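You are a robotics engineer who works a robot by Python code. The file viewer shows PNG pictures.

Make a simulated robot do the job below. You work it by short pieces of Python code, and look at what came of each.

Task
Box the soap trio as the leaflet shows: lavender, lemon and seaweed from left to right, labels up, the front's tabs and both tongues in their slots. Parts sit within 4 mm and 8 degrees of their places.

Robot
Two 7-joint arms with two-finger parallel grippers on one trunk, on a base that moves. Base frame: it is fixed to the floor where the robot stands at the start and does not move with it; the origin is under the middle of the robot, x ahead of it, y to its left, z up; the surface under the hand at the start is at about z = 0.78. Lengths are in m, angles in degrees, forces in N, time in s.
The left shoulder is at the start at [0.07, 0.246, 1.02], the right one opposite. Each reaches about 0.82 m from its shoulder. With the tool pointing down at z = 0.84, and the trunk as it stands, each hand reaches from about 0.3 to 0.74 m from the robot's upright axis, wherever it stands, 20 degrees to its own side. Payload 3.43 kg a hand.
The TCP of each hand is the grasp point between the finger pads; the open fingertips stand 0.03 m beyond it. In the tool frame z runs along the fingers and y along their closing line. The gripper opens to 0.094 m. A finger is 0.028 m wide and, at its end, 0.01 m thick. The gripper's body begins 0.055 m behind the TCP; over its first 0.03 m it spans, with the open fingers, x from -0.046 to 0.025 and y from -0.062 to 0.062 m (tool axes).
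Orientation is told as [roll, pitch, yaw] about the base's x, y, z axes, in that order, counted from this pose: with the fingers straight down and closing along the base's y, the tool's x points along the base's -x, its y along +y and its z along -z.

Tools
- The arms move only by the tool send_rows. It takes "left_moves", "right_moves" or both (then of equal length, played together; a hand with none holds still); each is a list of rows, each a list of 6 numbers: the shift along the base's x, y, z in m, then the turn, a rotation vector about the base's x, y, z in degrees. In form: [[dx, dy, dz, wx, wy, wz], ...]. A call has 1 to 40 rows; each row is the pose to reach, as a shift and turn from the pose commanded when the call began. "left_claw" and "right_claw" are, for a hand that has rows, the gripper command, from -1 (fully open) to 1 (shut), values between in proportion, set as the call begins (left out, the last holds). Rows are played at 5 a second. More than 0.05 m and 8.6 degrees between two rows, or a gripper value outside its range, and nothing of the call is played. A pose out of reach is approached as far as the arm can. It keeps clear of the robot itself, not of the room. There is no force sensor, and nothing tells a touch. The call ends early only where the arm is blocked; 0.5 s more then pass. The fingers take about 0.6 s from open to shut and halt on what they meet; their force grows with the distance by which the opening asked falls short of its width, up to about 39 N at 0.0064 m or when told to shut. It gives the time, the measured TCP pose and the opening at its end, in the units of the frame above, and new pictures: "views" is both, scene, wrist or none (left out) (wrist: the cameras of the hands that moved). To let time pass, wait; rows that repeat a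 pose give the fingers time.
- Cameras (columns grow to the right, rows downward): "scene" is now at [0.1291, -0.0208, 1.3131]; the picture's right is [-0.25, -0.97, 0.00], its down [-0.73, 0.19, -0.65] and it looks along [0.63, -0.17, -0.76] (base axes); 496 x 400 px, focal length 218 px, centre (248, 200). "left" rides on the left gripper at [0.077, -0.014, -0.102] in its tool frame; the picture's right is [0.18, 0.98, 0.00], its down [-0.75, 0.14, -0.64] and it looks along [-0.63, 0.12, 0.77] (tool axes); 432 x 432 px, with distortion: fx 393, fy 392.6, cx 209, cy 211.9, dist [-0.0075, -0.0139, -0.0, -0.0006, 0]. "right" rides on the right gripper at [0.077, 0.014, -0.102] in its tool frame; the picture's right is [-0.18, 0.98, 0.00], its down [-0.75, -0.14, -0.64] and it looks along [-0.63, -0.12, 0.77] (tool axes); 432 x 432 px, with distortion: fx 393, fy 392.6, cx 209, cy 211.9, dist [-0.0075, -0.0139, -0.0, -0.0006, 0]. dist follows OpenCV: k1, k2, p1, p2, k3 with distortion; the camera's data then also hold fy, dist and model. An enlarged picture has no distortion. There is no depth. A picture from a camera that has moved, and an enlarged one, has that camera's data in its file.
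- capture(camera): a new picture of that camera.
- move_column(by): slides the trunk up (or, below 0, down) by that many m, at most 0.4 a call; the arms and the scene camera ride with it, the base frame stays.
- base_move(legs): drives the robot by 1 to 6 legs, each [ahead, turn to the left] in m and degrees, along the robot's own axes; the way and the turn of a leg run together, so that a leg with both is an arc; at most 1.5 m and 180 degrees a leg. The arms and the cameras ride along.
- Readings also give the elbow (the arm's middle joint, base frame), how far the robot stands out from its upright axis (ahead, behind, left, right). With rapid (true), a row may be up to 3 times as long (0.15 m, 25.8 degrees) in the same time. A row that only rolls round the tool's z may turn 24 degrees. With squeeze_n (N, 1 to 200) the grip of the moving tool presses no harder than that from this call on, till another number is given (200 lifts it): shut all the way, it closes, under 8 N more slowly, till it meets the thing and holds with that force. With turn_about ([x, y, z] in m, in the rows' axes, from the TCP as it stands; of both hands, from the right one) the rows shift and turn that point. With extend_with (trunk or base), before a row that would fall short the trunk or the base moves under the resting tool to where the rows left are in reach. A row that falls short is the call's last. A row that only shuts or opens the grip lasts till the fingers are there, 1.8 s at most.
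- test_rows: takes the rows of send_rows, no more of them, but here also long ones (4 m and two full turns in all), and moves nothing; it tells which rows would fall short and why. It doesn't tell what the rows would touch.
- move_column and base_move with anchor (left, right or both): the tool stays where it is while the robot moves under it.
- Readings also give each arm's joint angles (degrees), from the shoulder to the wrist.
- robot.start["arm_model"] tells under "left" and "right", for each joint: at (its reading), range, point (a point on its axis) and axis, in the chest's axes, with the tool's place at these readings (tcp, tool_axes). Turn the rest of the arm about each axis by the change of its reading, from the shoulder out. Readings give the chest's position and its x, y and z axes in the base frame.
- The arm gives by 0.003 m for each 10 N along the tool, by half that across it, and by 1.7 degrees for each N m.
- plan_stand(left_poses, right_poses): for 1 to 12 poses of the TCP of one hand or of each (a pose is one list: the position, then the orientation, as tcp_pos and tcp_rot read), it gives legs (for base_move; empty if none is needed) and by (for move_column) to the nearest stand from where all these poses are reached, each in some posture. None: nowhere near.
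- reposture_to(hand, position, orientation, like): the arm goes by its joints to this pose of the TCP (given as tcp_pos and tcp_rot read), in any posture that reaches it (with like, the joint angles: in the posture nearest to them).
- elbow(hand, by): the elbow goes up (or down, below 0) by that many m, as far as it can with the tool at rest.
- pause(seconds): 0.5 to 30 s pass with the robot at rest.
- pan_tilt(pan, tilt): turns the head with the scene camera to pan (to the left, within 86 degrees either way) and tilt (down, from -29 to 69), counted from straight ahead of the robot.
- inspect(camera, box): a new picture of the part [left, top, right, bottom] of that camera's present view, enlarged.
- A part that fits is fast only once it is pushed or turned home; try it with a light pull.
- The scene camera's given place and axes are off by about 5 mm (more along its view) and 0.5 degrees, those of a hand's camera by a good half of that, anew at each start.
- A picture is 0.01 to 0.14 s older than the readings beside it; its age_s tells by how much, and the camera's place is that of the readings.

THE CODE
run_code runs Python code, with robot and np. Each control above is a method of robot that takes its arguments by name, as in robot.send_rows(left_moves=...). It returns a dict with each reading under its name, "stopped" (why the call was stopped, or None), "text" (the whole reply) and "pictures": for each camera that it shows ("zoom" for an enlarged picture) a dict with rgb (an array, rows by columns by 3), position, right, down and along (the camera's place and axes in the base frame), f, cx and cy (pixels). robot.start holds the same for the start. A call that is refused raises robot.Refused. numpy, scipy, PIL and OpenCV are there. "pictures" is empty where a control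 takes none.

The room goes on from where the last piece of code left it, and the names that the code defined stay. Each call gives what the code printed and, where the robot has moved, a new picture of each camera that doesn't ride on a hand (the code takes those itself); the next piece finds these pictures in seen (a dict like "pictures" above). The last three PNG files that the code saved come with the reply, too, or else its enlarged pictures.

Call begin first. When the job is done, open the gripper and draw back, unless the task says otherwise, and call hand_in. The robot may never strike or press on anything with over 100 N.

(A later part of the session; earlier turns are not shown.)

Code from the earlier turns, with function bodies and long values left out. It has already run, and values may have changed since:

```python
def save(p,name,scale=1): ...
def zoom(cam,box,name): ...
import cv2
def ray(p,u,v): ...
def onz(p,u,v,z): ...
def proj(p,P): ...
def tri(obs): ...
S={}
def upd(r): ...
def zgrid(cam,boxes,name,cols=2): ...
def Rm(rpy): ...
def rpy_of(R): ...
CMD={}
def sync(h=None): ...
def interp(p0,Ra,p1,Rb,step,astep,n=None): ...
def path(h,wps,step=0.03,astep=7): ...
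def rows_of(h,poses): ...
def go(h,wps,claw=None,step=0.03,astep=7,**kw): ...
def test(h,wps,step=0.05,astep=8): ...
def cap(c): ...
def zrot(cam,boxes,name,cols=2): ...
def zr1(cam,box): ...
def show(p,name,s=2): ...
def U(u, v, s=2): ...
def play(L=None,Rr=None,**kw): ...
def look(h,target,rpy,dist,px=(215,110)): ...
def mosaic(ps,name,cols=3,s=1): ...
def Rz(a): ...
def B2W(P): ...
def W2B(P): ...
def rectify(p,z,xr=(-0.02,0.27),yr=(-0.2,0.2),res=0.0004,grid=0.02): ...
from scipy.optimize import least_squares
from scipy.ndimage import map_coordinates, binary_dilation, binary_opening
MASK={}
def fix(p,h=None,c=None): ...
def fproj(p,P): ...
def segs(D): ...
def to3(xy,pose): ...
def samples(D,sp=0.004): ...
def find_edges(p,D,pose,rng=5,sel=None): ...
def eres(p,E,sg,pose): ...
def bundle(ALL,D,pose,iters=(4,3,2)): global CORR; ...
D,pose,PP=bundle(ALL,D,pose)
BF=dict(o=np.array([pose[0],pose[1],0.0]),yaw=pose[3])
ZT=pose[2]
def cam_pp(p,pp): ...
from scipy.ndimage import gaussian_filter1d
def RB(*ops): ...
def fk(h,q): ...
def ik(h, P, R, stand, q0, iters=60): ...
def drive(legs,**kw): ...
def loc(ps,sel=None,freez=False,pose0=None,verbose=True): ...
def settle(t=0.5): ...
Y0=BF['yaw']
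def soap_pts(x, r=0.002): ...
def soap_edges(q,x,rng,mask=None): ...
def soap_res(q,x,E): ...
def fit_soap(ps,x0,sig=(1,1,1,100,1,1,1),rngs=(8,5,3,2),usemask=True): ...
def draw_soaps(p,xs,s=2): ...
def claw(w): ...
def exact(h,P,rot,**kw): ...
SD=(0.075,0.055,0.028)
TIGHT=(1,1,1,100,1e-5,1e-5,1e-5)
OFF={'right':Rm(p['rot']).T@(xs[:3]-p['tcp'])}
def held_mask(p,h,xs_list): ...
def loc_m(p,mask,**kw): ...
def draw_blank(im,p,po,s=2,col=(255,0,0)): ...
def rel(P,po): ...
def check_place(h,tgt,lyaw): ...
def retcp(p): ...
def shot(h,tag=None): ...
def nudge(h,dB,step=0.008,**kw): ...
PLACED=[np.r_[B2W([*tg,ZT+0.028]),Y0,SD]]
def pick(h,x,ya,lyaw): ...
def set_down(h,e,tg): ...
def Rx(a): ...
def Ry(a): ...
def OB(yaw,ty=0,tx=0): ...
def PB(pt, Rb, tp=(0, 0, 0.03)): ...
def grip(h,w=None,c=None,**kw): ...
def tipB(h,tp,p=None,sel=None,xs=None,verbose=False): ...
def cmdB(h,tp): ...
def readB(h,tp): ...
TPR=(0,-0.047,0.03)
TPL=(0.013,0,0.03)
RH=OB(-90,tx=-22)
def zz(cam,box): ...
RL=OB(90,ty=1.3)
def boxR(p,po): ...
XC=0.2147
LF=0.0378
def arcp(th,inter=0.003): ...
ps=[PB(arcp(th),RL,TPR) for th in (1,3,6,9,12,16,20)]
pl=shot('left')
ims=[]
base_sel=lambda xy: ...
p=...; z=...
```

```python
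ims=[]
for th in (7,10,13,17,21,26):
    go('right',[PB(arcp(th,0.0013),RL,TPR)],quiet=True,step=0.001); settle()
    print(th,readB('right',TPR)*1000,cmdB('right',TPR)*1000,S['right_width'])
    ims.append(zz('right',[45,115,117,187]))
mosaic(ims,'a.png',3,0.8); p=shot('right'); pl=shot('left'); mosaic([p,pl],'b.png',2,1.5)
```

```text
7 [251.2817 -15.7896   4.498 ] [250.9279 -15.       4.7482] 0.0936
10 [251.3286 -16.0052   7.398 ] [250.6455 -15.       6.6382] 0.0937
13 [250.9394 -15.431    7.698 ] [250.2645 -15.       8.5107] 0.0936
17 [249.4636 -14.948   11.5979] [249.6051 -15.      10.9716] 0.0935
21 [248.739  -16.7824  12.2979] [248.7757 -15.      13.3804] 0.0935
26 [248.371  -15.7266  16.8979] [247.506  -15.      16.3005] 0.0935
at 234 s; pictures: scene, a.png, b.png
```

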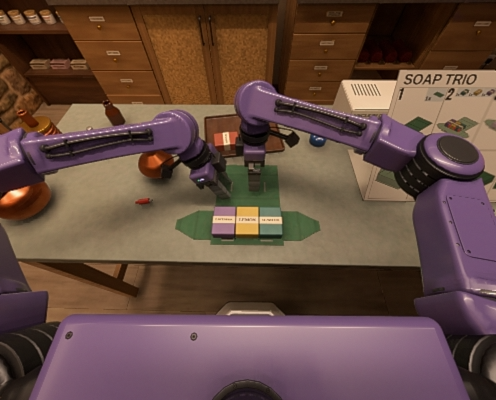

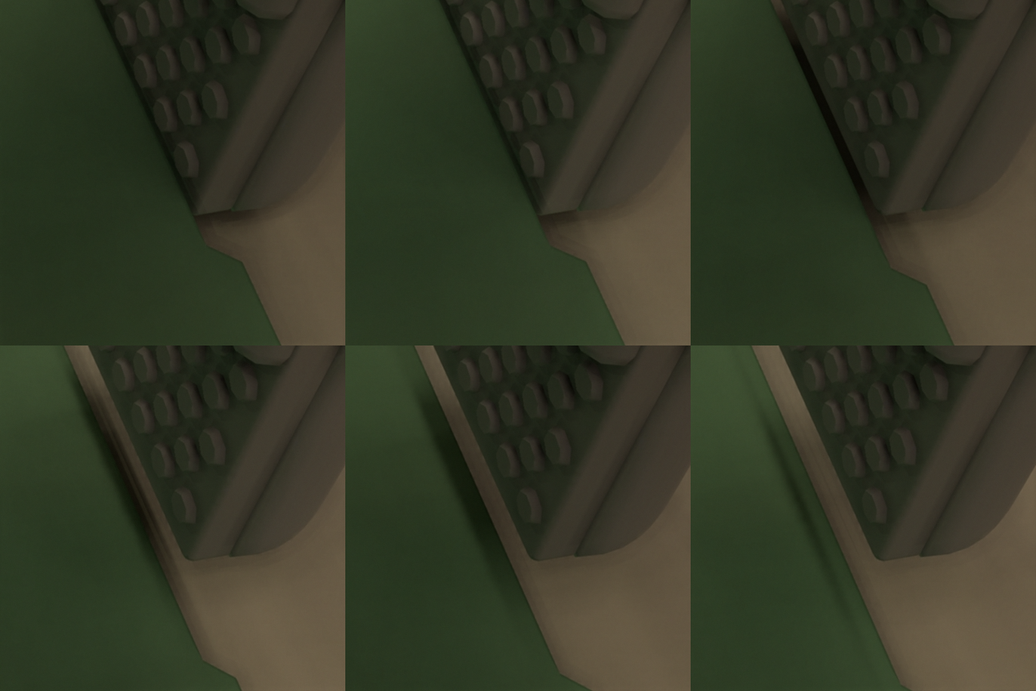

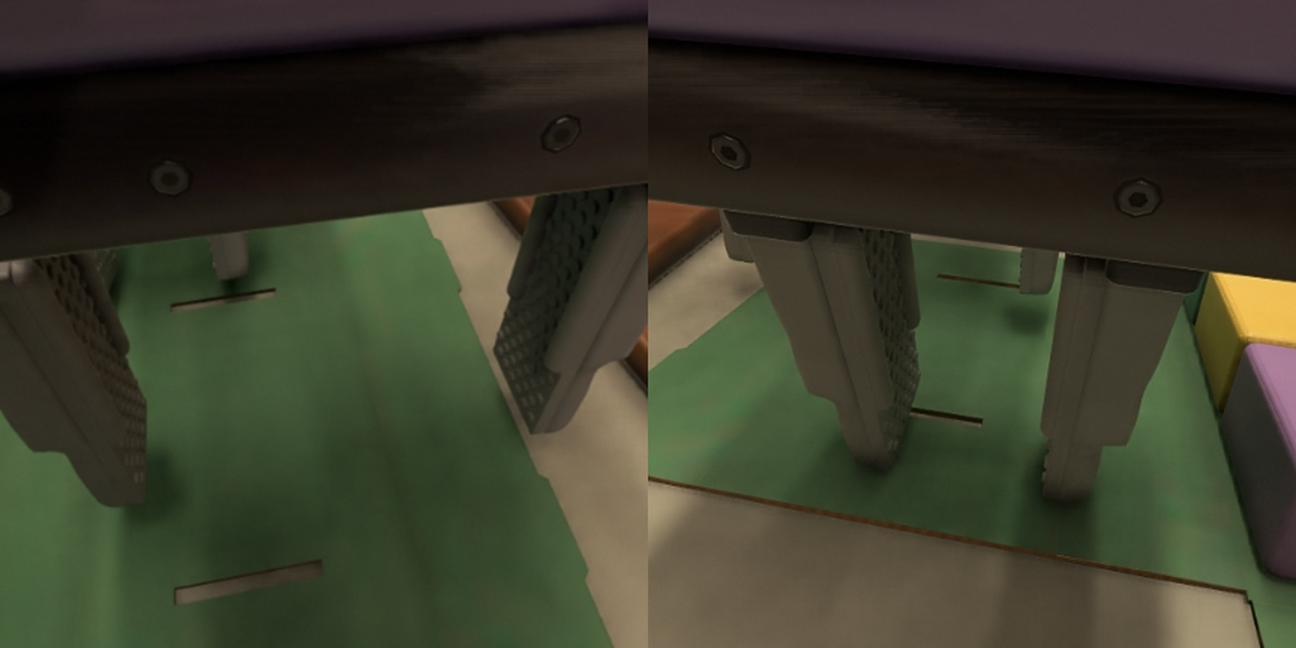

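```python
go('right',[PB((0.258,-0.015,0.008),RL,TPR),PB((0.258,-0.015,-0.0007),RL,TPR)],quiet=True,step=0.005)
for X in (0.254,0.252):
    go('right',[PB((X,-0.015,-0.0007),RL,TPR)],quiet=True); settle()
v,po,p=tipB('right',TPR,verbose=True); print(v*1000,S['right_width'])
go('right',[PB((0.252,-0.015,-0.0003),RL,TPR)],quiet=True,claw=1,squeeze_n=4); settle(); print(S['right_width'])
ims=[zz('right',[45,115,117,187])]
for X,z in ((0.2535,0.0005),(0.254,0.002),(0.254,0.004),(0.2535,0.007),(0.2525,0.010)):
    go('right',[PB((X,-0.015,z),RL,TPR)],quiet=True,step=0.001); 
    print(readB('right',TPR)*1000,cmdB('right',TPR)*1000,S['right_width'])
    ims.append(zz('right',[45,115,117,187]))
    if S['right_width']<0.078: break
mosaic(ims,'a.png',3,0.8); p=shot('right'); pl=shot('left'); mosaic([p,pl],'b.png',2,1.5)
```

```text
loc n [22] res 0.05 shift in box frame mm [-1.2  2.5  1.1] dyaw -0.48
[252.2471 -16.3537  -0.6149] 0.0936
0.0841
[255.5928 -14.8948   0.8842] [253.5 -15.    0.5] 0.0807
[255.1433 -17.1922   0.9842] [254. -15.   2.] 0.0807
[253.095  -16.2782   3.9596] [254. -15.   4.] 0.065
at 249 s; pictures: scene, a.png, b.png
```

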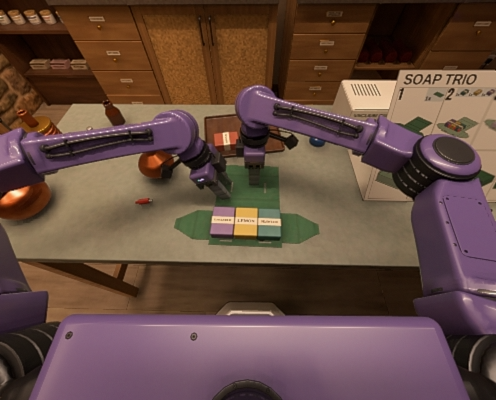

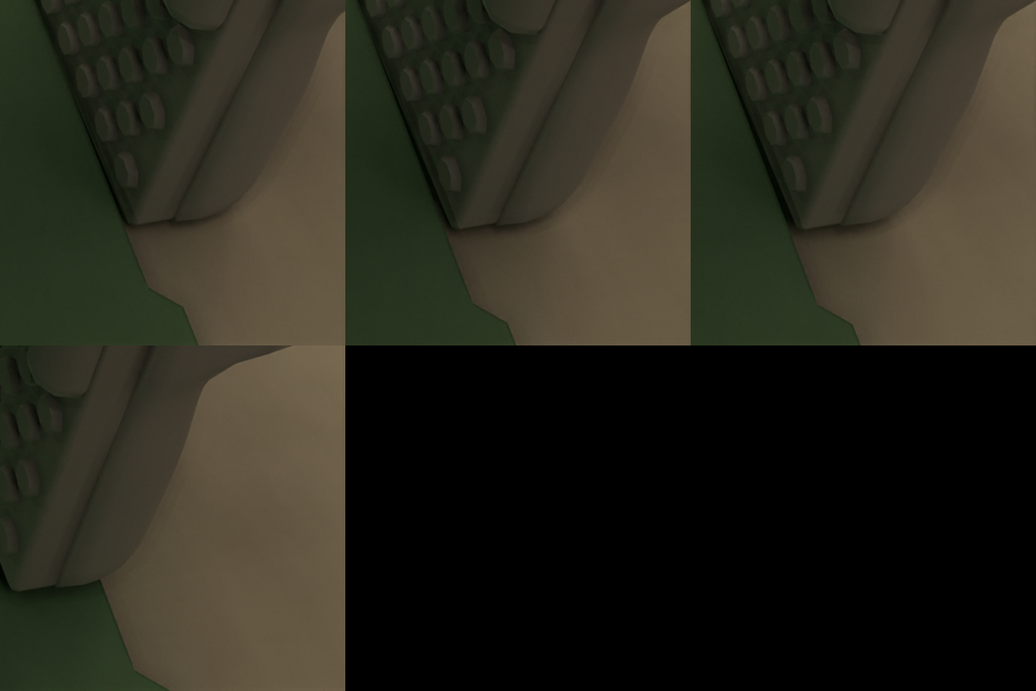

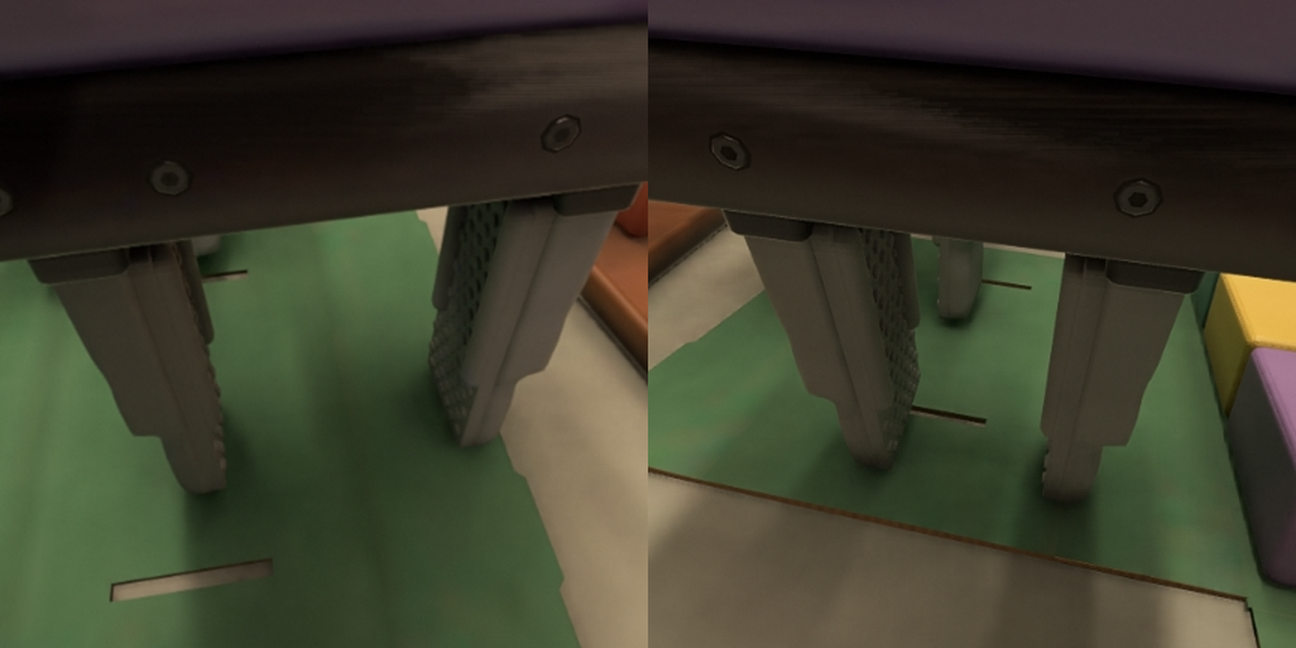

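```python
go('right',[(CMD['right'][0]+[0,0,0.02],None)],quiet=True,claw=claw(0.06),squeeze_n=200)
go('right',[(CMD['right'][0]+[0,0,0.06],None)],quiet=True,claw=-1)
go('left',[(CMD['left'][0]+[0,0,0.01],None)],quiet=True,step=0.004)
go('left',[PB((0.06,0.16,0.1),RH,TPL)],quiet=True,claw=-1)
q=look('right',B2W([0.11,-0.01,0.78]),(0,0,Y0+90),0.3,px=(215,130))
go('right',[(q,(0,0,Y0+90))]); settle(); p=shot('right')
def setframe(po):
    global Y0,PLACED
    BF['o']=np.r_[po[:2],0]; BF['yaw']=po[3]; Y0=po[3]
    PLACED=[np.r_[B2W([0.0533,y,ZT+0.027]),Y0,SD] for y in (-0.0565,-0.0005,0.057)]
    print('frame',BF)
def reloc(ps,sel=None,dy=(0,),upd_=True):
    best=None
    for d in dy:
        po0=np.r_[BF['o'][:2],ZT,BF['yaw']+d]; qs=[fix(p) for p in ps]; sg=segs(D); po=po0
        for rng in (14,8,4,2,2):
            Es=[]
            for p,q in zip(ps,qs):
                old=MASK[p['h']]; MASK[p['h']]=held_mask(p,p['h'],PLACED); Es.append(find_edges(q,D,po,rng,sel)); MASK[p['h']]=old
            f=lambda x: np.concatenate([eres(q,E,sg,x) for q,E in zip(qs,Es) if len(E)]+[[(x[2]-ZT)/0.001]])
            sol=least_squares(f,po,loss='soft_l1',f_scale=0.4,x_scale=[.001,.001,.001,0.2]); po=sol.x
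        sc=(np.abs(sol.fun)<0.6).sum()
        if best is None or sc>best[0]: best=(sc,po,len(sol.fun))
    po=best[1]; print('reloc inliers',best[0],'of',best[2],'shift',np.round((W2B(po[:3])-[0,0,ZT])*1000,1),'dyaw %.2f'%(po[3]-BF['yaw']))
    if upd_: setframe(po)
    return po
po=reloc([p],dy=(0,-2))
mosaic([draw_blank(draw_soaps(p,PLACED),p,po)],'a.png',1)
```

```text
right pos [0.5044, -0.1483, 0.9423] err mm [-0.1 -1.8 -0.5] rot [0.1, 0.1, 80.7] w 0.0935 t 257.9
reloc inliers 150 of 151 shift [-5.3  4.7  1.6] dyaw -0.70
frame {'o': array([ 0.41  , -0.0532,  0.    ]), 'yaw': np.float64(-9.611073858528952)}
at 258 s; pictures: scene, a.png
```

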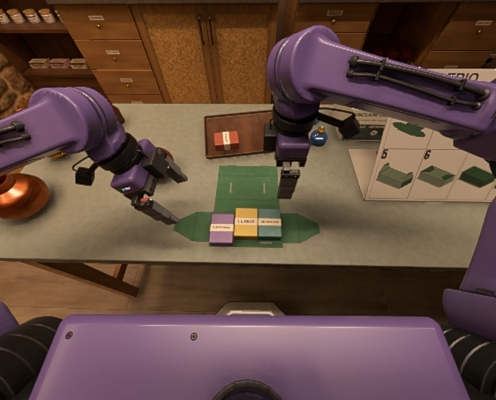

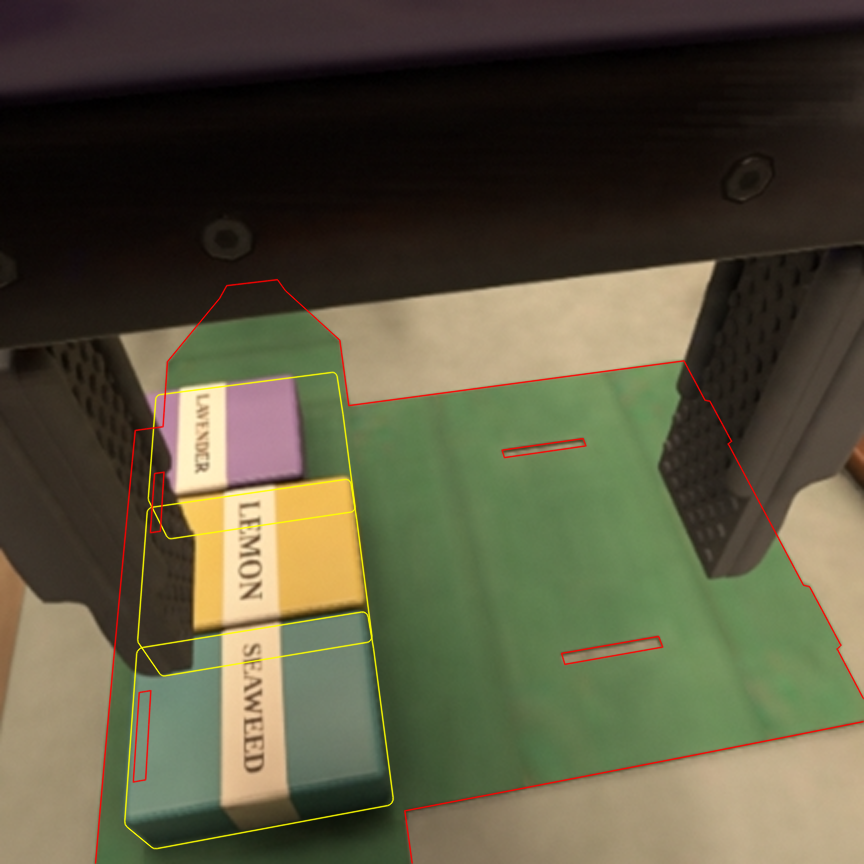

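```python
go('right',[(B2W([0.1,-0.2,0.97]),None)],quiet=True)
go('left',[(B2W([0.035,0.075,0.9]),(0,0,Y0-90))]); settle(); p=shot('left')
x=fit_soap([p],[*B2W([0.033,0.057,ZT+0.027]),Y0,*SD],sig=(1,1,0.002,100,1e-5,1e-5,1e-5),rngs=(14,8,4,2)); lavn=x
PLACED[2]=x; po=loc_m(p,held_mask(p,'left',PLACED),freez=True); print(rel(x[:3],po)*1000,x[3]-po[3])
mosaic([draw_blank(draw_soaps(p,PLACED),p,po)],'a.png',1)
```

```text
left pos [0.4579, 0.0162, 0.9007] err mm [0.9 1.3 0.7] rot [0.0, 0.0, -99.4] w 0.0941 t 261.6
soap [ 0.4548 -0.0038  0.8081 -9.6057  0.075   0.055   0.028 ] res 0.11 [148]
loc n [65] res 0.08 shift in box frame mm [-0.5  0.4  0.9] dyaw -0.29
[36.2429 55.9787 26.52  ] 0.294994661449806
at 262 s; pictures: scene, a.png
```

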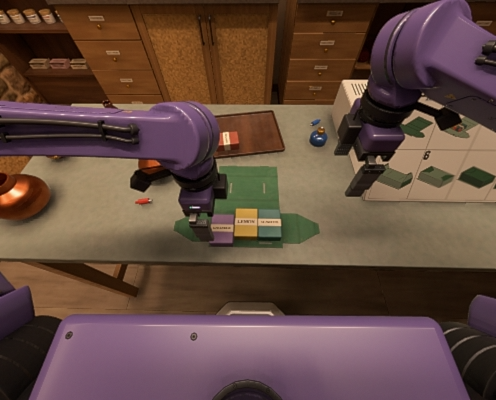

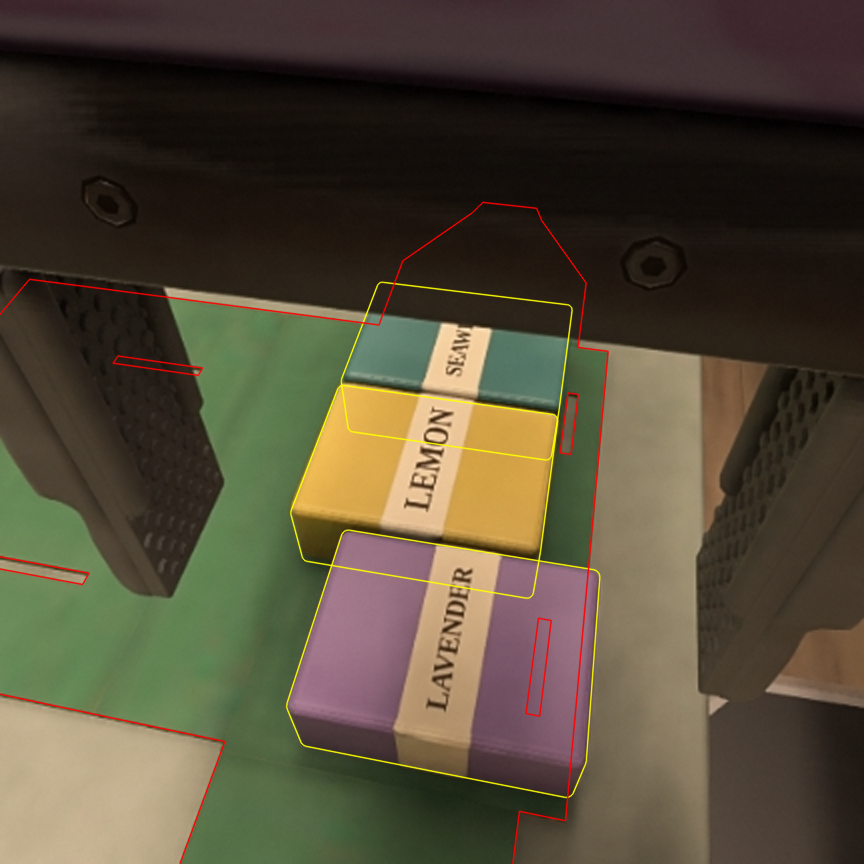

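```python
setframe(np.r_[po[:3],(po[3]+BF['yaw'])/2]); PLACED=PLACED[:2]
d=x[:3]-p['tcp']
go('left',[(CMD['left'][0]+[d[0],d[1],0],(0,0,x[3]-90))],quiet=True); nudge('left',[0,0,d[2]+0.0165],step=0.012)
grip('left',c=1,squeeze_n=20); settle(); nudge('left',[0,0.001,0.034],step=0.008); settle(); p=shot('left')
xs=fit_soap([p],[*(p['tcp']+[0,0,-0.0165]),p['rot'][2]+90,*SD],sig=TIGHT,rngs=(5,3,2)); OFF['left']=p['R'].T@(xs[:3]-p['tcp']); print(OFF['left'])
tg=(0.0533,0.0567)
go('left',[(CMD['left'][0]+Rz(Y0)@[0.017,0,0],(0,0,Y0-90))],step=0.008); settle(); e,po=check_place('left',tg,90)
```

```text
frame {'o': array([ 0.4095, -0.0528,  0.    ]), 'yaw': np.float64(-9.755892429513864)}
left pos [0.454, -0.003, 0.8243] err mm [-0.1  0.7 -0.4] rot [0.0, 0.0, -99.4] w 0.0941 t 264.7
left pos [0.4541, -0.0031, 0.824] err mm [-0.   0.6 -0.7] rot [0.0, 0.0, -99.4] w 0.0741 t 265.9
left pos [0.4546, -0.002, 0.8586] err mm [ 0.3  0.7 -0.1] rot [0.0, 0.0, -99.4] w 0.074 t 267.9
soap [ 0.4557 -0.0037  0.8418 -9.6412  0.075   0.055   0.028 ] res 0.27 [198]
[-0.0002 -0.0002  0.0156]
left pos [0.4721, -0.0063, 0.8576] err mm [ 1.  -0.7 -1.1] rot [0.0, 0.0, -99.9] w 0.074 t 269.6
loc n [28] res 0.10 shift in box frame mm [1.2 0.9 0.9] dyaw 0.06
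soap error mm (X,Y,height over card) [-0.1  0.  32.7] yaw -0.1
at 270 s; pictures: scene, a.png
```

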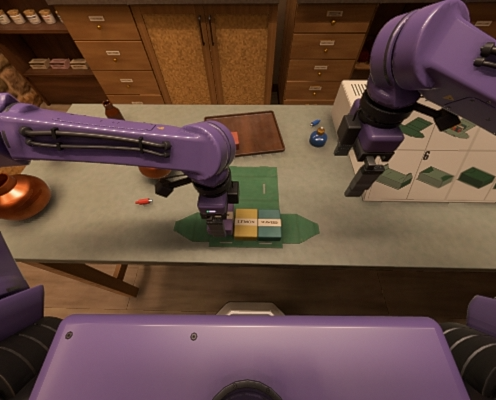

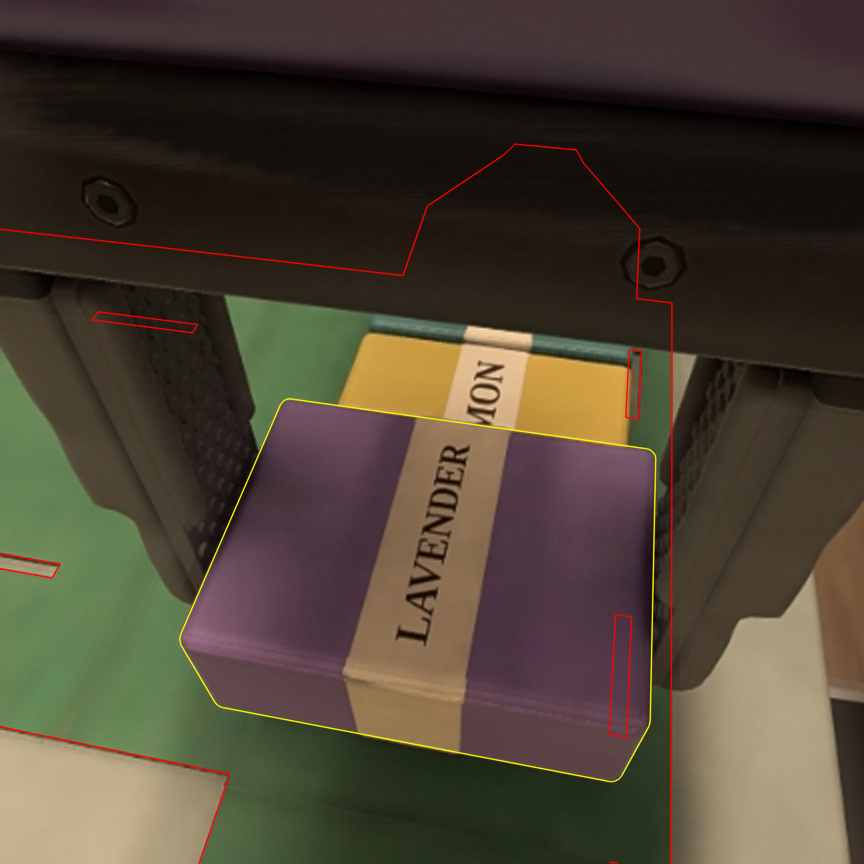

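```python
set_down('left',e,tg)
q=look('left',B2W([0.11,0.02,0.78]),(0,0,Y0-90),0.3,px=(215,130))
go('left',[(q,(0,0,Y0-90))],squeeze_n=200); settle(); p=shot('left'); po=reloc([p])
mosaic([draw_blank(draw_soaps(p,PLACED),p,po)],'b.png',1)
```

```text
left pos [0.4717, -0.0035, 0.8272] err mm [ 0.4  1.2 -1.8] rot [-0.1, 0.0, -99.9] w 0.074 t 272.3
left pos [0.4719, -0.0037, 0.8238] err mm [ 0.7  2.  -1.4] rot [0.0, 0.0, -99.9] w 0.074 t 273.7
left pos [0.4719, -0.0038, 0.8237] err mm [ 0.7  1.9 -1.5] rot [0.0, 0.0, -99.9] w 0.0941 t 274.7
left pos [0.4723, -0.0059, 0.8993] err mm [ 1.1 -0.2 -0.9] rot [0.0, 0.0, -99.9] w 0.0941 t 276.9
soap [  0.4718  -0.0045   0.8077 -10.1378   0.075    0.055    0.028 ] res 0.09 [134]
loc n [98] res 0.09 shift in box frame mm [-0.1  1.3  0.6] dyaw -0.13
soap in box [53.1519 56.9194 26.5094] -0.2522030871317025
left pos [0.5169, 0.0115, 0.943] err mm [1.1 0.1 0.2] rot [-0.1, -0.1, -99.9] w 0.0941 t 278.6
reloc inliers 139 of 140 shift [0.8 0.1 1.5] dyaw -0.12
frame {'o': array([ 0.4103, -0.0528,  0.    ]), 'yaw': np.float64(-9.872380199480247)}
at 279 s; pictures: scene, a.png, b.png
```

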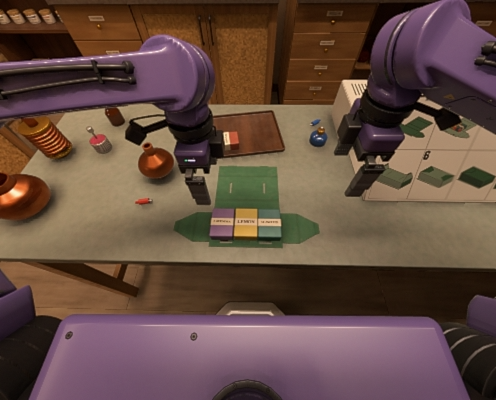

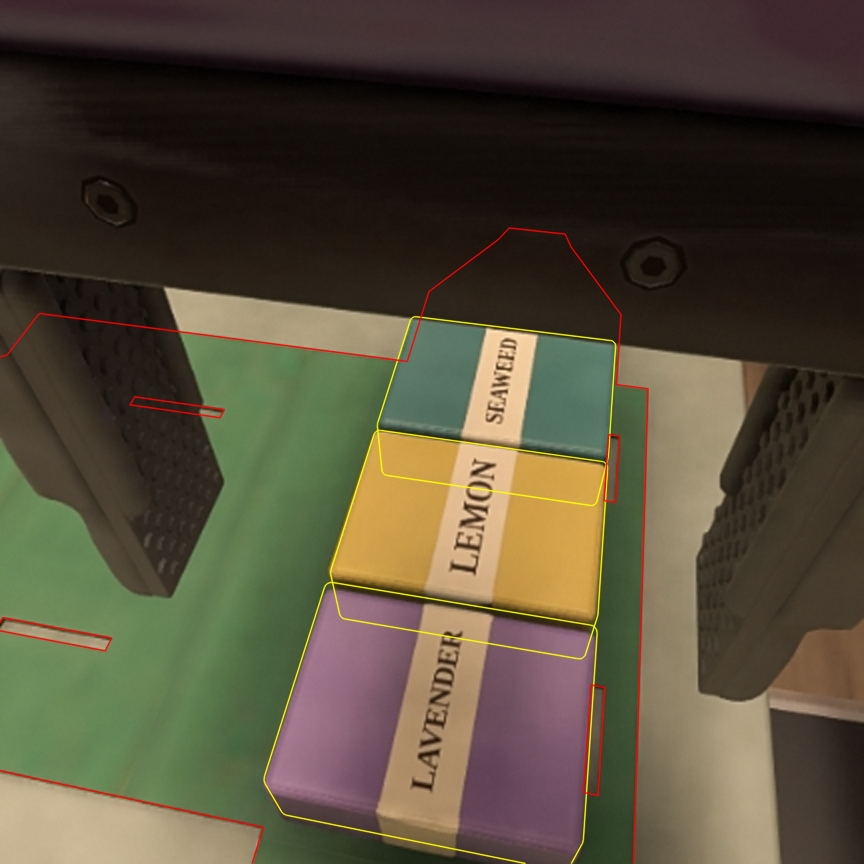

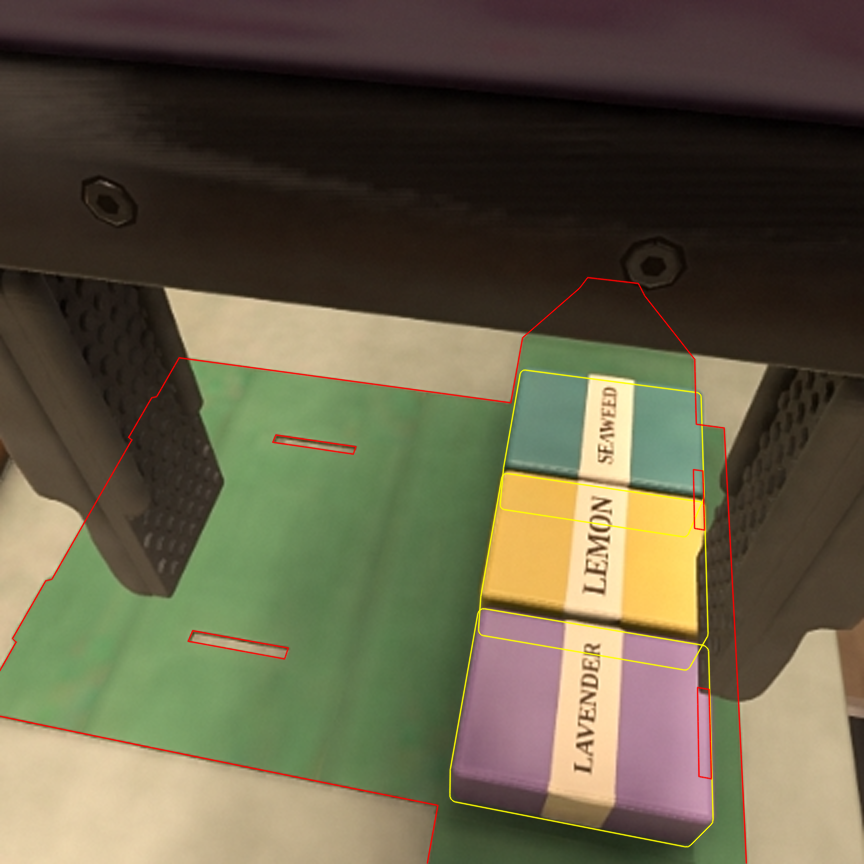

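```python
go('left',[PB((0.053,0.122,0.1),RH,TPL)],quiet=True,claw=claw(0.055))
go('left',[PB((0.053,0.122,0.006),RH,TPL)],quiet=True,step=0.02); go('left',[PB((0.053,0.122,-0.005),RH,TPL)],step=0.004)
YL=0.012
go('right',[PB((0.26,YL,0.1),RL,TPR),PB((0.259,YL,0.006),RL,TPR)],quiet=True,claw=-1)
go('right',[PB((0.259,YL,-0.0003),RL,TPR)],quiet=True,step=0.003)
for X in (0.259,0.255,0.253):
    go('right',[PB((X,YL,-0.0003),RL,TPR)],quiet=True); settle()
    v,po,p=tipB('right',TPR); print('cmd',cmdB('right',TPR)*1000,'cam',v*1000,np.round(boxR(p,po),1),S['right_width'],'yaw',round(po[3]-Y0,2))
z=zz('right',[45,115,117,187]); pl=shot('left'); mosaic([p,z,pl],'a.png',3,1)
```

```text
left pos [0.4828, 0.0567, 0.8139] err mm [-0.5 -0.8  5.6] rot [0.3, -21.8, -99.9] w 0.0551 t 283.0
cmd [259.   12.   -0.3] cam [254.8052   2.1225   7.8352] [ 1.2  0.2 89.6] 0.0935 yaw 0.18
cmd [255.   12.   -0.3] cam [255.201    9.8273  -1.1598] [ 1.   0.2 89.6] 0.0936 yaw 0.04
cmd [253.   12.   -0.3] cam [249.6245   3.4045   6.7251] [ 1.1  0.  89.7] 0.0936 yaw 0.02
at 291 s; pictures: scene, a.png
```

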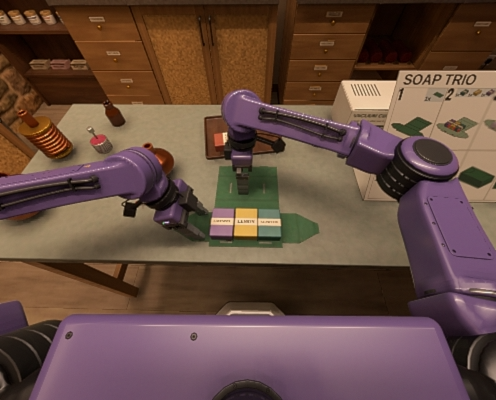

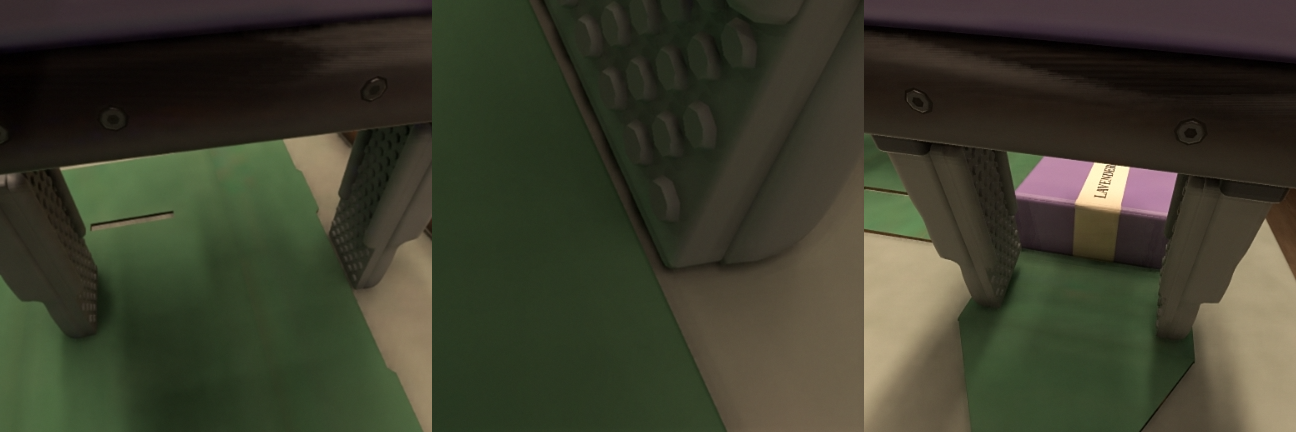

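```python
def edge_px(z):
    im=np.asarray(z['rgb']).astype(float)[::-1,::-1]; out=[]
    for r0 in (285,310):
        row=im[r0-3:r0+4].mean(0); g=gaussian_filter1d((row[:,1]-row[:,0])/(row.sum(1)+1),2); out.append(int(np.argmin(np.diff(g))))
    return out
ZB=[45,115,117,187]
print(edge_px(z))
for X in (0.252,0.251,0.2505):
    go('right',[PB((X,YL,-0.0003),RL,TPR)],quiet=True); z=zz('right',ZB); print(X,edge_px(z),readB('right',TPR)*1000)
ref=edge_px(z)
def strip_pose(phi,short,tilt=None):
    t=np.radians(phi); r=0.1585-short
    return PB((0.094+r*np.cos(t),YL,r*np.sin(t)-0.0003),OB(90,ty=1.3-(phi if tilt is None else tilt)),TPR)
ims=[z]
sh=lambda phi: np.interp(phi,[0,5,15,30,45],[0.002,0.002,0.003,0.005,0.007])
prev=0
for phi in (0.5,1.2,2.5,4,6,9):
    play(Rr=[strip_pose(a,sh(a)) for a in np.linspace(prev,phi,4)[1:]],quiet=True); prev=phi
    z=zz('right',ZB); ims.append(z); e=edge_px(z); print(phi,e,readB('right',TPR)*1000,cmdB('right',TPR)*1000)
    if abs(e[0]-ref[0])>15: break
pl=shot('left'); p=shot('right'); mosaic([ims[-1],p,pl],'a.png',3,1)
```

```text
[227, 238]
0.252 [235, 246] [252.5809  12.1887  -0.6594]
0.251 [247, 259] [252.1697  12.1918  -0.1591]
0.2505 [250, 262] [252.0113  11.3522   0.4409]
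0.5 [251, 262] [251.9657  11.3714   0.8655] [250.494   12.       1.0657]
1.2 [253, 264] [250.9797   9.1174   2.3734] [250.4657  12.       2.9775]
2.5 [251, 263] [250.605   10.2063   6.3451] [250.351   12.       6.5264]
4 [250, 262] [250.3049   9.6739  11.7161] [250.1188  12.      10.6169]
6 [249, 260] [249.9566   9.9496  17.3754] [249.5432  12.      16.0483]
9 [249, 261] [249.7565  11.3576  23.8704] [248.1781  12.      24.1194]
at 298 s; pictures: scene, a.png
```

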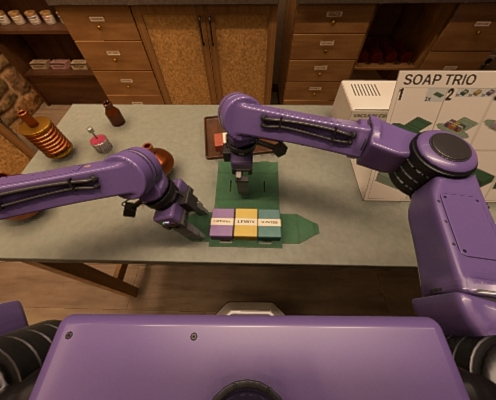

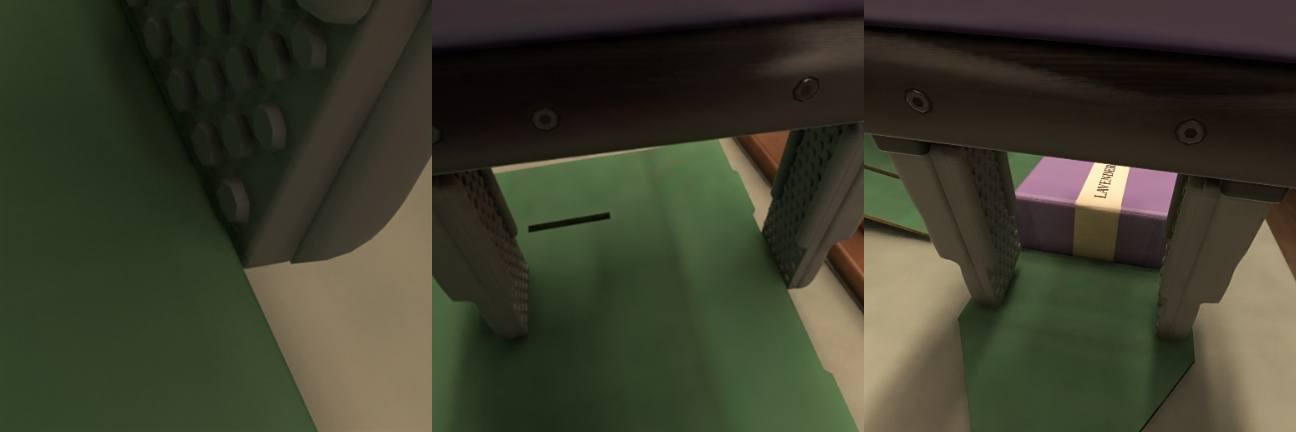

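```python
for phi in (13,18,24,30,37,45):
    play(Rr=[strip_pose(a,sh(a)) for a in np.linspace(prev,phi,5)[1:]],quiet=True); prev=phi
    z=zz('right',ZB); ims.append(z); e=edge_px(z); print(phi,e,readB('right',TPR)*1000,cmdB('right',TPR)*1000)
    if abs(e[0]-ref[0])>15: break
pl=shot('left'); p=shot('right'); mosaic([ims[-1],p,pl],'a.png',3,1)
save(zz('scene',[170,130,330,260]),'b.png',1.6)
```

```text
13 [249, 261] [247.2351  11.5797  34.7647] [245.7094  12.      34.7249]
18 [250, 262] [242.4587  11.0846  48.0834] [241.5089  12.      47.6285]
24 [250, 262] [235.8609  10.437   62.8865] [234.9601  12.      62.4595]
30 [248, 259] [228.7937  10.3016  76.6819] [226.9349  12.      76.45  ]
37 [244, 255] [216.8389  11.1438  91.2955] [215.8452  12.      91.5169]
45 [165, 178] [199.3342  10.8424 105.3329] [201.1267  12.     106.8267]
at 306 s; pictures: scene, a.png, b.png
```

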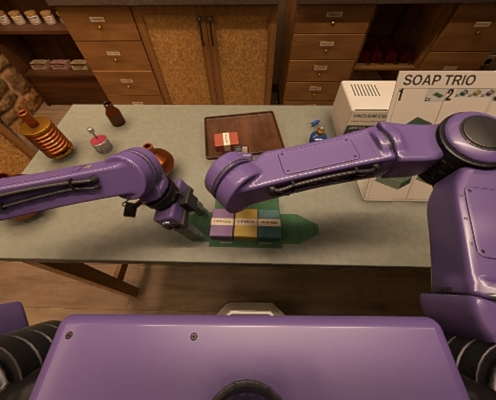

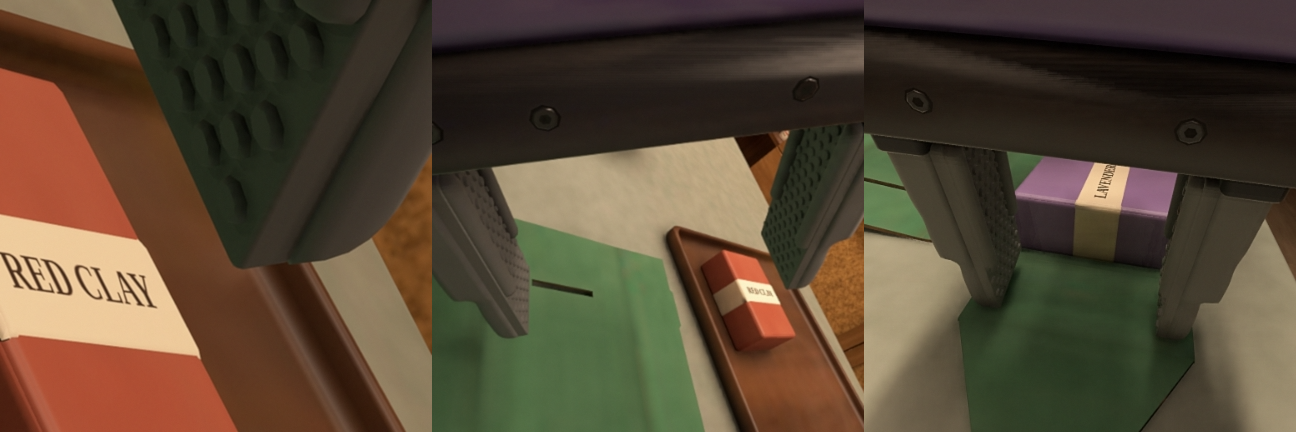

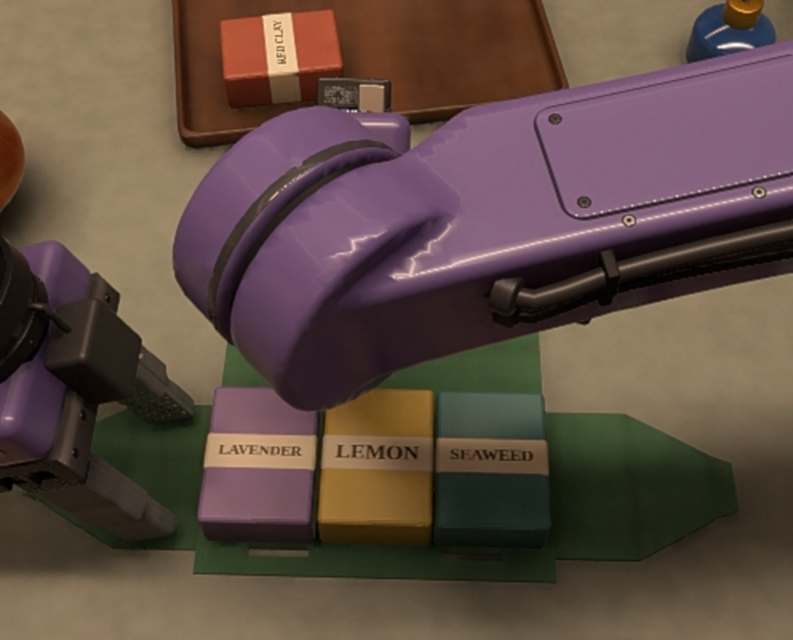

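```python
TH=0.0015
def chain2d(p0,lens,angs,a0=0):
    pts=[np.array(p0,float)]; a=a0; dirs=[]
    for L,da in zip(lens,angs):
        a+=da; d=np.array([np.cos(np.radians(a)),np.sin(np.radians(a))]); dirs.append(d); pts.append(pts[-1]+L*d)
    return pts,dirs
SL=[0.0397,0.081,0.0378]; WL=[0.0415,0.0415,0.0104]
def panels(st):
    # st: b (back, lid, front), l, r (wall, flap, tongue). returns name -> (list of outlines, normal to the inner side), box frame, z=0 card top
    out={}; zc=-TH/2; w=0.0867
    out['base']=([np.array([(0,-.089,zc),(0,.089,zc),(.094,.089,zc),(.094,-.089,zc)])]+[np.array([(.0098,s*.033,zc),(.0136,s*.033,zc),(.0136,s*.063,zc),(.0098,s*.063,zc)]) for s in (1,-1)],np.array([0,0,1.]))
    pts,ds=chain2d((0.094,zc),SL,st['b'])
    for k,n in enumerate(('back','lid','front')):
        f=lambda u,y: (pts[k][0]+u*ds[k][0],y,pts[k][1]+u*ds[k][1]); L=SL[k]
        if n=='front': o=[[f(0,-w),f(0,w),f(L,w),f(L,.061),f(L+.002,.06),f(L+.002,.036),f(L,.035),f(L,-.035),f(L+.002,-.036),f(L+.002,-.06),f(L,-.061),f(L,-w)]]
        else: o=[[f(0,-w),f(0,w),f(L,w),f(L,-w)]]
        if n=='lid': o+=[[f(.0222,s*.0449),f(.0582,s*.0449),f(.0582,s*.0491),f(.0222,s*.0491)] for s in (1,-1)]
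        out[n]=([np.array(x) for x in o],np.array([-ds[k][1],0,ds[k][0]]))
    for side,s in (('l',1),('r',-1)):
        pts,ds=chain2d((0.089,zc),WL,st[side]); hw=[0.041,0.041,0.017,0.0131]
        for k,n in enumerate(('wall','flap','tongue')):
            o=np.array([(0.053-hw[k],s*pts[k][0],pts[k][1]),(0.053+hw[k],s*pts[k][0],pts[k][1]),(0.053+hw[k+1],s*pts[k+1][0],pts[k+1][1]),(0.053-hw[k+1],s*pts[k+1][0],pts[k+1][1])])
            out[side+n]=([o],np.array([0,-s*ds[k][1],ds[k][0]]))
    return out
ST={'b':[0,0,0],'l':[0,0,0],'r':[0,0,0]}
def curpo(): return np.r_[BF['o'][:2],ZT,BF['yaw']]
def toW(P,po): return np.asarray(P)@Rz(po[3]).T+po[:3]
def camof(p): return fix(p) if p.get('h') else p
def overlay(p,st=None,po=None,s=2,only=None,gamma=0.8):
    st=st or ST; po=curpo() if po is None else po; q=camof(p)
    im=cv2.resize(np.asarray(p['rgb']).astype(np.uint8),None,fx=s,fy=s,interpolation=cv2.INTER_CUBIC); im=(255*(im/255.)**gamma).astype(np.uint8)
    cB=(np.array(q['position'])-po[:3])@Rz(po[3])
    for n,(os_,nn) in panels(st).items():
        if only is not None and not any(n.startswith(o) for o in only): continue
        sd=np.sign((cB-os_[0][0])@nn)
        for o in os_:
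            P=toW(o+nn*sd*TH/2,po)
            if ((P-q['position'])@q['along']).min()<0.02: continue
            uv=fproj(q,P); cv2.polylines(im,[np.round(((uv+0.5)*s-0.5)*16).astype(np.int32)],True,(255,60,60),1,cv2.LINE_AA,4)
    return im
def onplane(p,u,v,axis,val,po=None):
    po=curpo() if po is None else po; o,d=ray(camof(p),u,v); o=(o-po[:3])@Rz(po[3]); d=d@Rz(po[3]); return o+d*(val-o[axis])/d[axis]
go('right',[PB((0.2,-0.05,0.15),OB(90),TPR),PB((0.17,-0.19,0.08),OB(90,tx=20))],astep=8); settle(); p=shot('right')
mosaic([overlay(p)],'a.png',1)
```

```text
right pos [0.5401, -0.2771, 0.888] err mm [-3.4  2.1 -0.9] rot [-0.1, -19.9, 80.2] w 0.0939 t 308.5
at 309 s; pictures: scene, a.png
```

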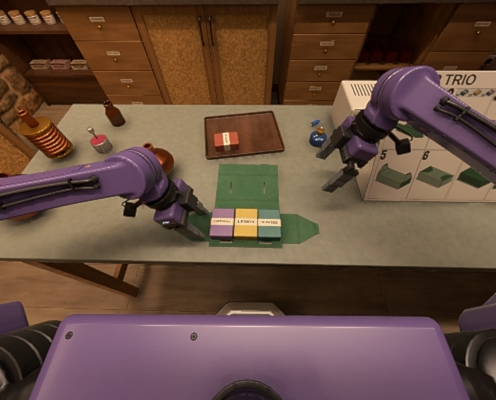

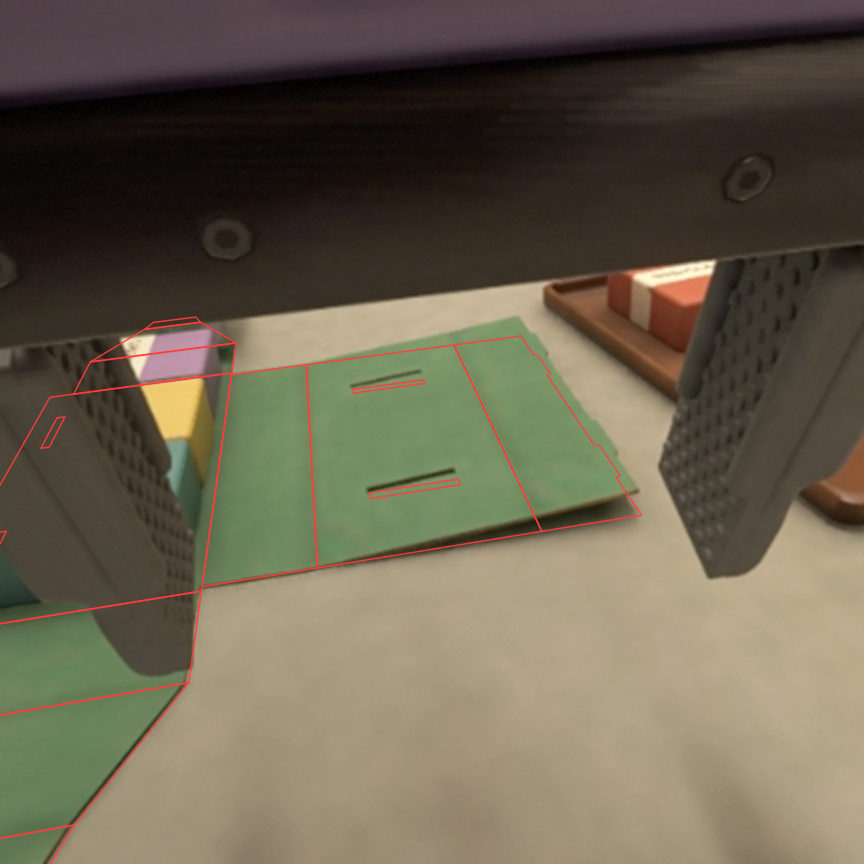

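```python
def free_segs(st,names,cB):
    out=[]
    for n,(os_,nn) in panels(st).items():
        if n not in names: continue
        sd=np.sign((cB-os_[0][0])@nn); o=os_[0]+nn*sd*TH/2; c=o.mean(0); m=len(o)
        if n=='base': e=[0]; ex=[(o[0],o[0]+[0.012,0,0]),(o[1],o[1]+[0.012,0,0])]
        elif n in('back','lid') or n[1:] in('wall','flap'): e=[1,3]; ex=[]
        elif n=='front': e=list(range(1,m)); ex=[]
        else: e=[1,2,3]; ex=[]
        for a,b in [(o[i],o[(i+1)%m]) for i in e]+ex: out.append((a,b,c,1))
        for o2 in os_[1:]:
            o2=o2+nn*sd*TH/2
            for i in range(4): out.append((o2[i],o2[(i+1)%4],o2.mean(0),-1))
    return out
def occl(P,cB,st):
    # True where the box-frame points are hidden by a panel or a soap
    hid=np.zeros(len(P),bool); d=cB-P; L=np.linalg.norm(d,axis=1); d=d/L[:,None]
    for n,(os_,nn) in panels(st).items():
        o=os_[0]; den=d@nn; t=((o[0]-P)@nn)/np.where(np.abs(den)<1e-6,1e-6,den); X=P+d*t[:,None]
        e1=(o[1]-o[0])/np.linalg.norm(o[1]-o[0]); e2=np.cross(nn,e1); poly=(np.c_[(o-o[0])@e1,(o-o[0])@e2]*1000).astype(np.float32); XY=np.c_[(X-o[0])@e1,(X-o[0])@e2]*1000
        for k in np.where((t>0.005)&(t<L))[0]:
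            if cv2.pointPolygonTest(poly,(float(XY[k,0]),float(XY[k,1])),True)>-2: hid[k]=True
    lo=np.array([0.0155,-0.085,0.0005]);hi=np.array([0.0915,0.085,0.028]); dd=np.where(np.abs(d)<1e-9,1e-9,d)
    t1=(lo-P)/dd;t2=(hi-P)/dd; tn=np.minimum(t1,t2).max(1); tf=np.maximum(t1,t2).min(1)
    return hid|((tn<tf)&(tf>0))
def fit_state(ps,free,names,st0=None,po0=None,pose_sd=(0.001,0.001,0.001,0.2),rngs=(10,6,3,2),verbose=True,asd=15):
    st={k:list(v) for k,v in (st0 or ST).items()}; po=curpo() if po0 is None else np.array(po0); qs=[camof(p) for p in ps]
    def unpack(x):
        s={k:list(v) for k,v in st.items()}
        for (k,i),v in zip(free,x[4:]): s[k][i]=float(v)
        return s
    x=np.r_[po,[st[k][i] for k,i in free]]; x0=x.copy()
    masks=[held_mask(p,p['h'],[]) if p.get('h') and 'dist' in p else None for p in ps]
    gs=[]
    for p in ps:
        im=np.asarray(p['rgb']).astype(float); gs.append(100*(im[...,1]-im[...,0])/(im[...,1]+im[...,0]+30))
    for rng in rngs:
        obs=[]
        for q,g,mask in zip(qs,gs,masks):
            cB=(np.array(q['position'])-x[:3])@Rz(x[3]); s_=unpack(x); sg=free_segs(s_,names,cB); H,W=g.shape; s=np.arange(-rng-2,rng+2.01,0.25); O=[]
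            for i,(a,b,c,sgn) in enumerate(sg):
                L=np.linalg.norm(b-a)
                if L<0.008: continue
                ts=np.linspace(0.002/L,1-0.002/L,max(2,int(L/0.004))); P=a+(b-a)*ts[:,None]; hid=occl(P,cB,s_)
                ua,ub,uc=fproj(q,toW([a,b,c],x[:4])); t=(ub-ua)/np.linalg.norm(ub-ua); n=np.array([-t[1],t[0]]); n*=np.sign(n@(ua-uc))*sgn
                for tt,uv,hd in zip(ts,fproj(q,toW(P,x[:4])),hid):
                    qq=uv+s[:,None]*n
                    if hd or qq.min()<2 or qq[:,0].max()>W-3 or qq[:,1].max()>H-3: continue
                    if mask is not None and mask[int(uv[1]),int(uv[0])]: continue
                    pr=np.mean([map_coordinates(g,(qq+o*t)[:,::-1].T,order=1) for o in (-1,0,1)],0)
                    dg=-(pr[4:]-pr[:-4]); sc=s[2:-2]; j=np.argmax(dg[6:-6])+6
                    if dg[j]<3.5: continue
                    w=np.clip(dg[j-6:j+7]-0.3*dg[j],0,None); O.append((i,tt,*(uv+n*(w*sc[j-6:j+7]).sum()/w.sum()),*n))
            obs.append((np.array(O).reshape(-1,6),cB))
        def f(x):
            s_=unpack(x); out=[]
            for q,(O,cB) in zip(qs,obs):
                if not len(O): continue
                sg=free_segs(s_,names,cB); Aa=np.array([g[0] for g in sg]);Bb=np.array([g[1] for g in sg]); i=O[:,0].astype(int)
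                out.append(((fproj(q,toW(Aa[i]+(Bb[i]-Aa[i])*O[:,1:2],x[:4]))-O[:,2:4])*O[:,4:6]).sum(1))
            return np.concatenate(out+[0.5*(x[:4]-x0[:4])/np.array(pose_sd),(x[4:]-x0[4:])/asd*0.5])
        sol=least_squares(f,x,loss='soft_l1',f_scale=0.4,x_scale=np.r_[.001,.001,.001,0.2,[1]*len(free)]); x=sol.x
    s_=unpack(x)
    if verbose: print('fit',{k:np.round(v,1).tolist() for k,v in s_.items()},'inl',int((np.abs(sol.fun)<0.7).sum()),'/',len(sol.fun),'shift',np.round((W2B(x[:3])-[0,0,ZT])*1000,1),'dyaw %.2f'%(x[3]-BF['yaw']))
    return s_,x[:4]
FB=[('b',0),('b',1),('b',2)]
st,po=fit_state([p],FB,['base','back','lid','front','rwall','rflap'],st0={'b':[0,5,0],'l':[0,0,0],'r':[0,0,0]})
ST=st; print(chain2d((0.094,0),SL,st['b'])[0]); mosaic([overlay(p,st,po)],'a.png',1)
```

```text
fit {'b': [-0.2, 5.6, 0.7], 'l': [0, 0, 0], 'r': [0, 0, 0]} inl 113 / 115 shift [-0.8  0.3  0. ] dyaw -0.03
[array([0.094, 0.   ]), array([ 0.1337, -0.0001]), array([0.2143, 0.0075]), array([0.2519, 0.0116])]
at 309 s; pictures: a.png
```

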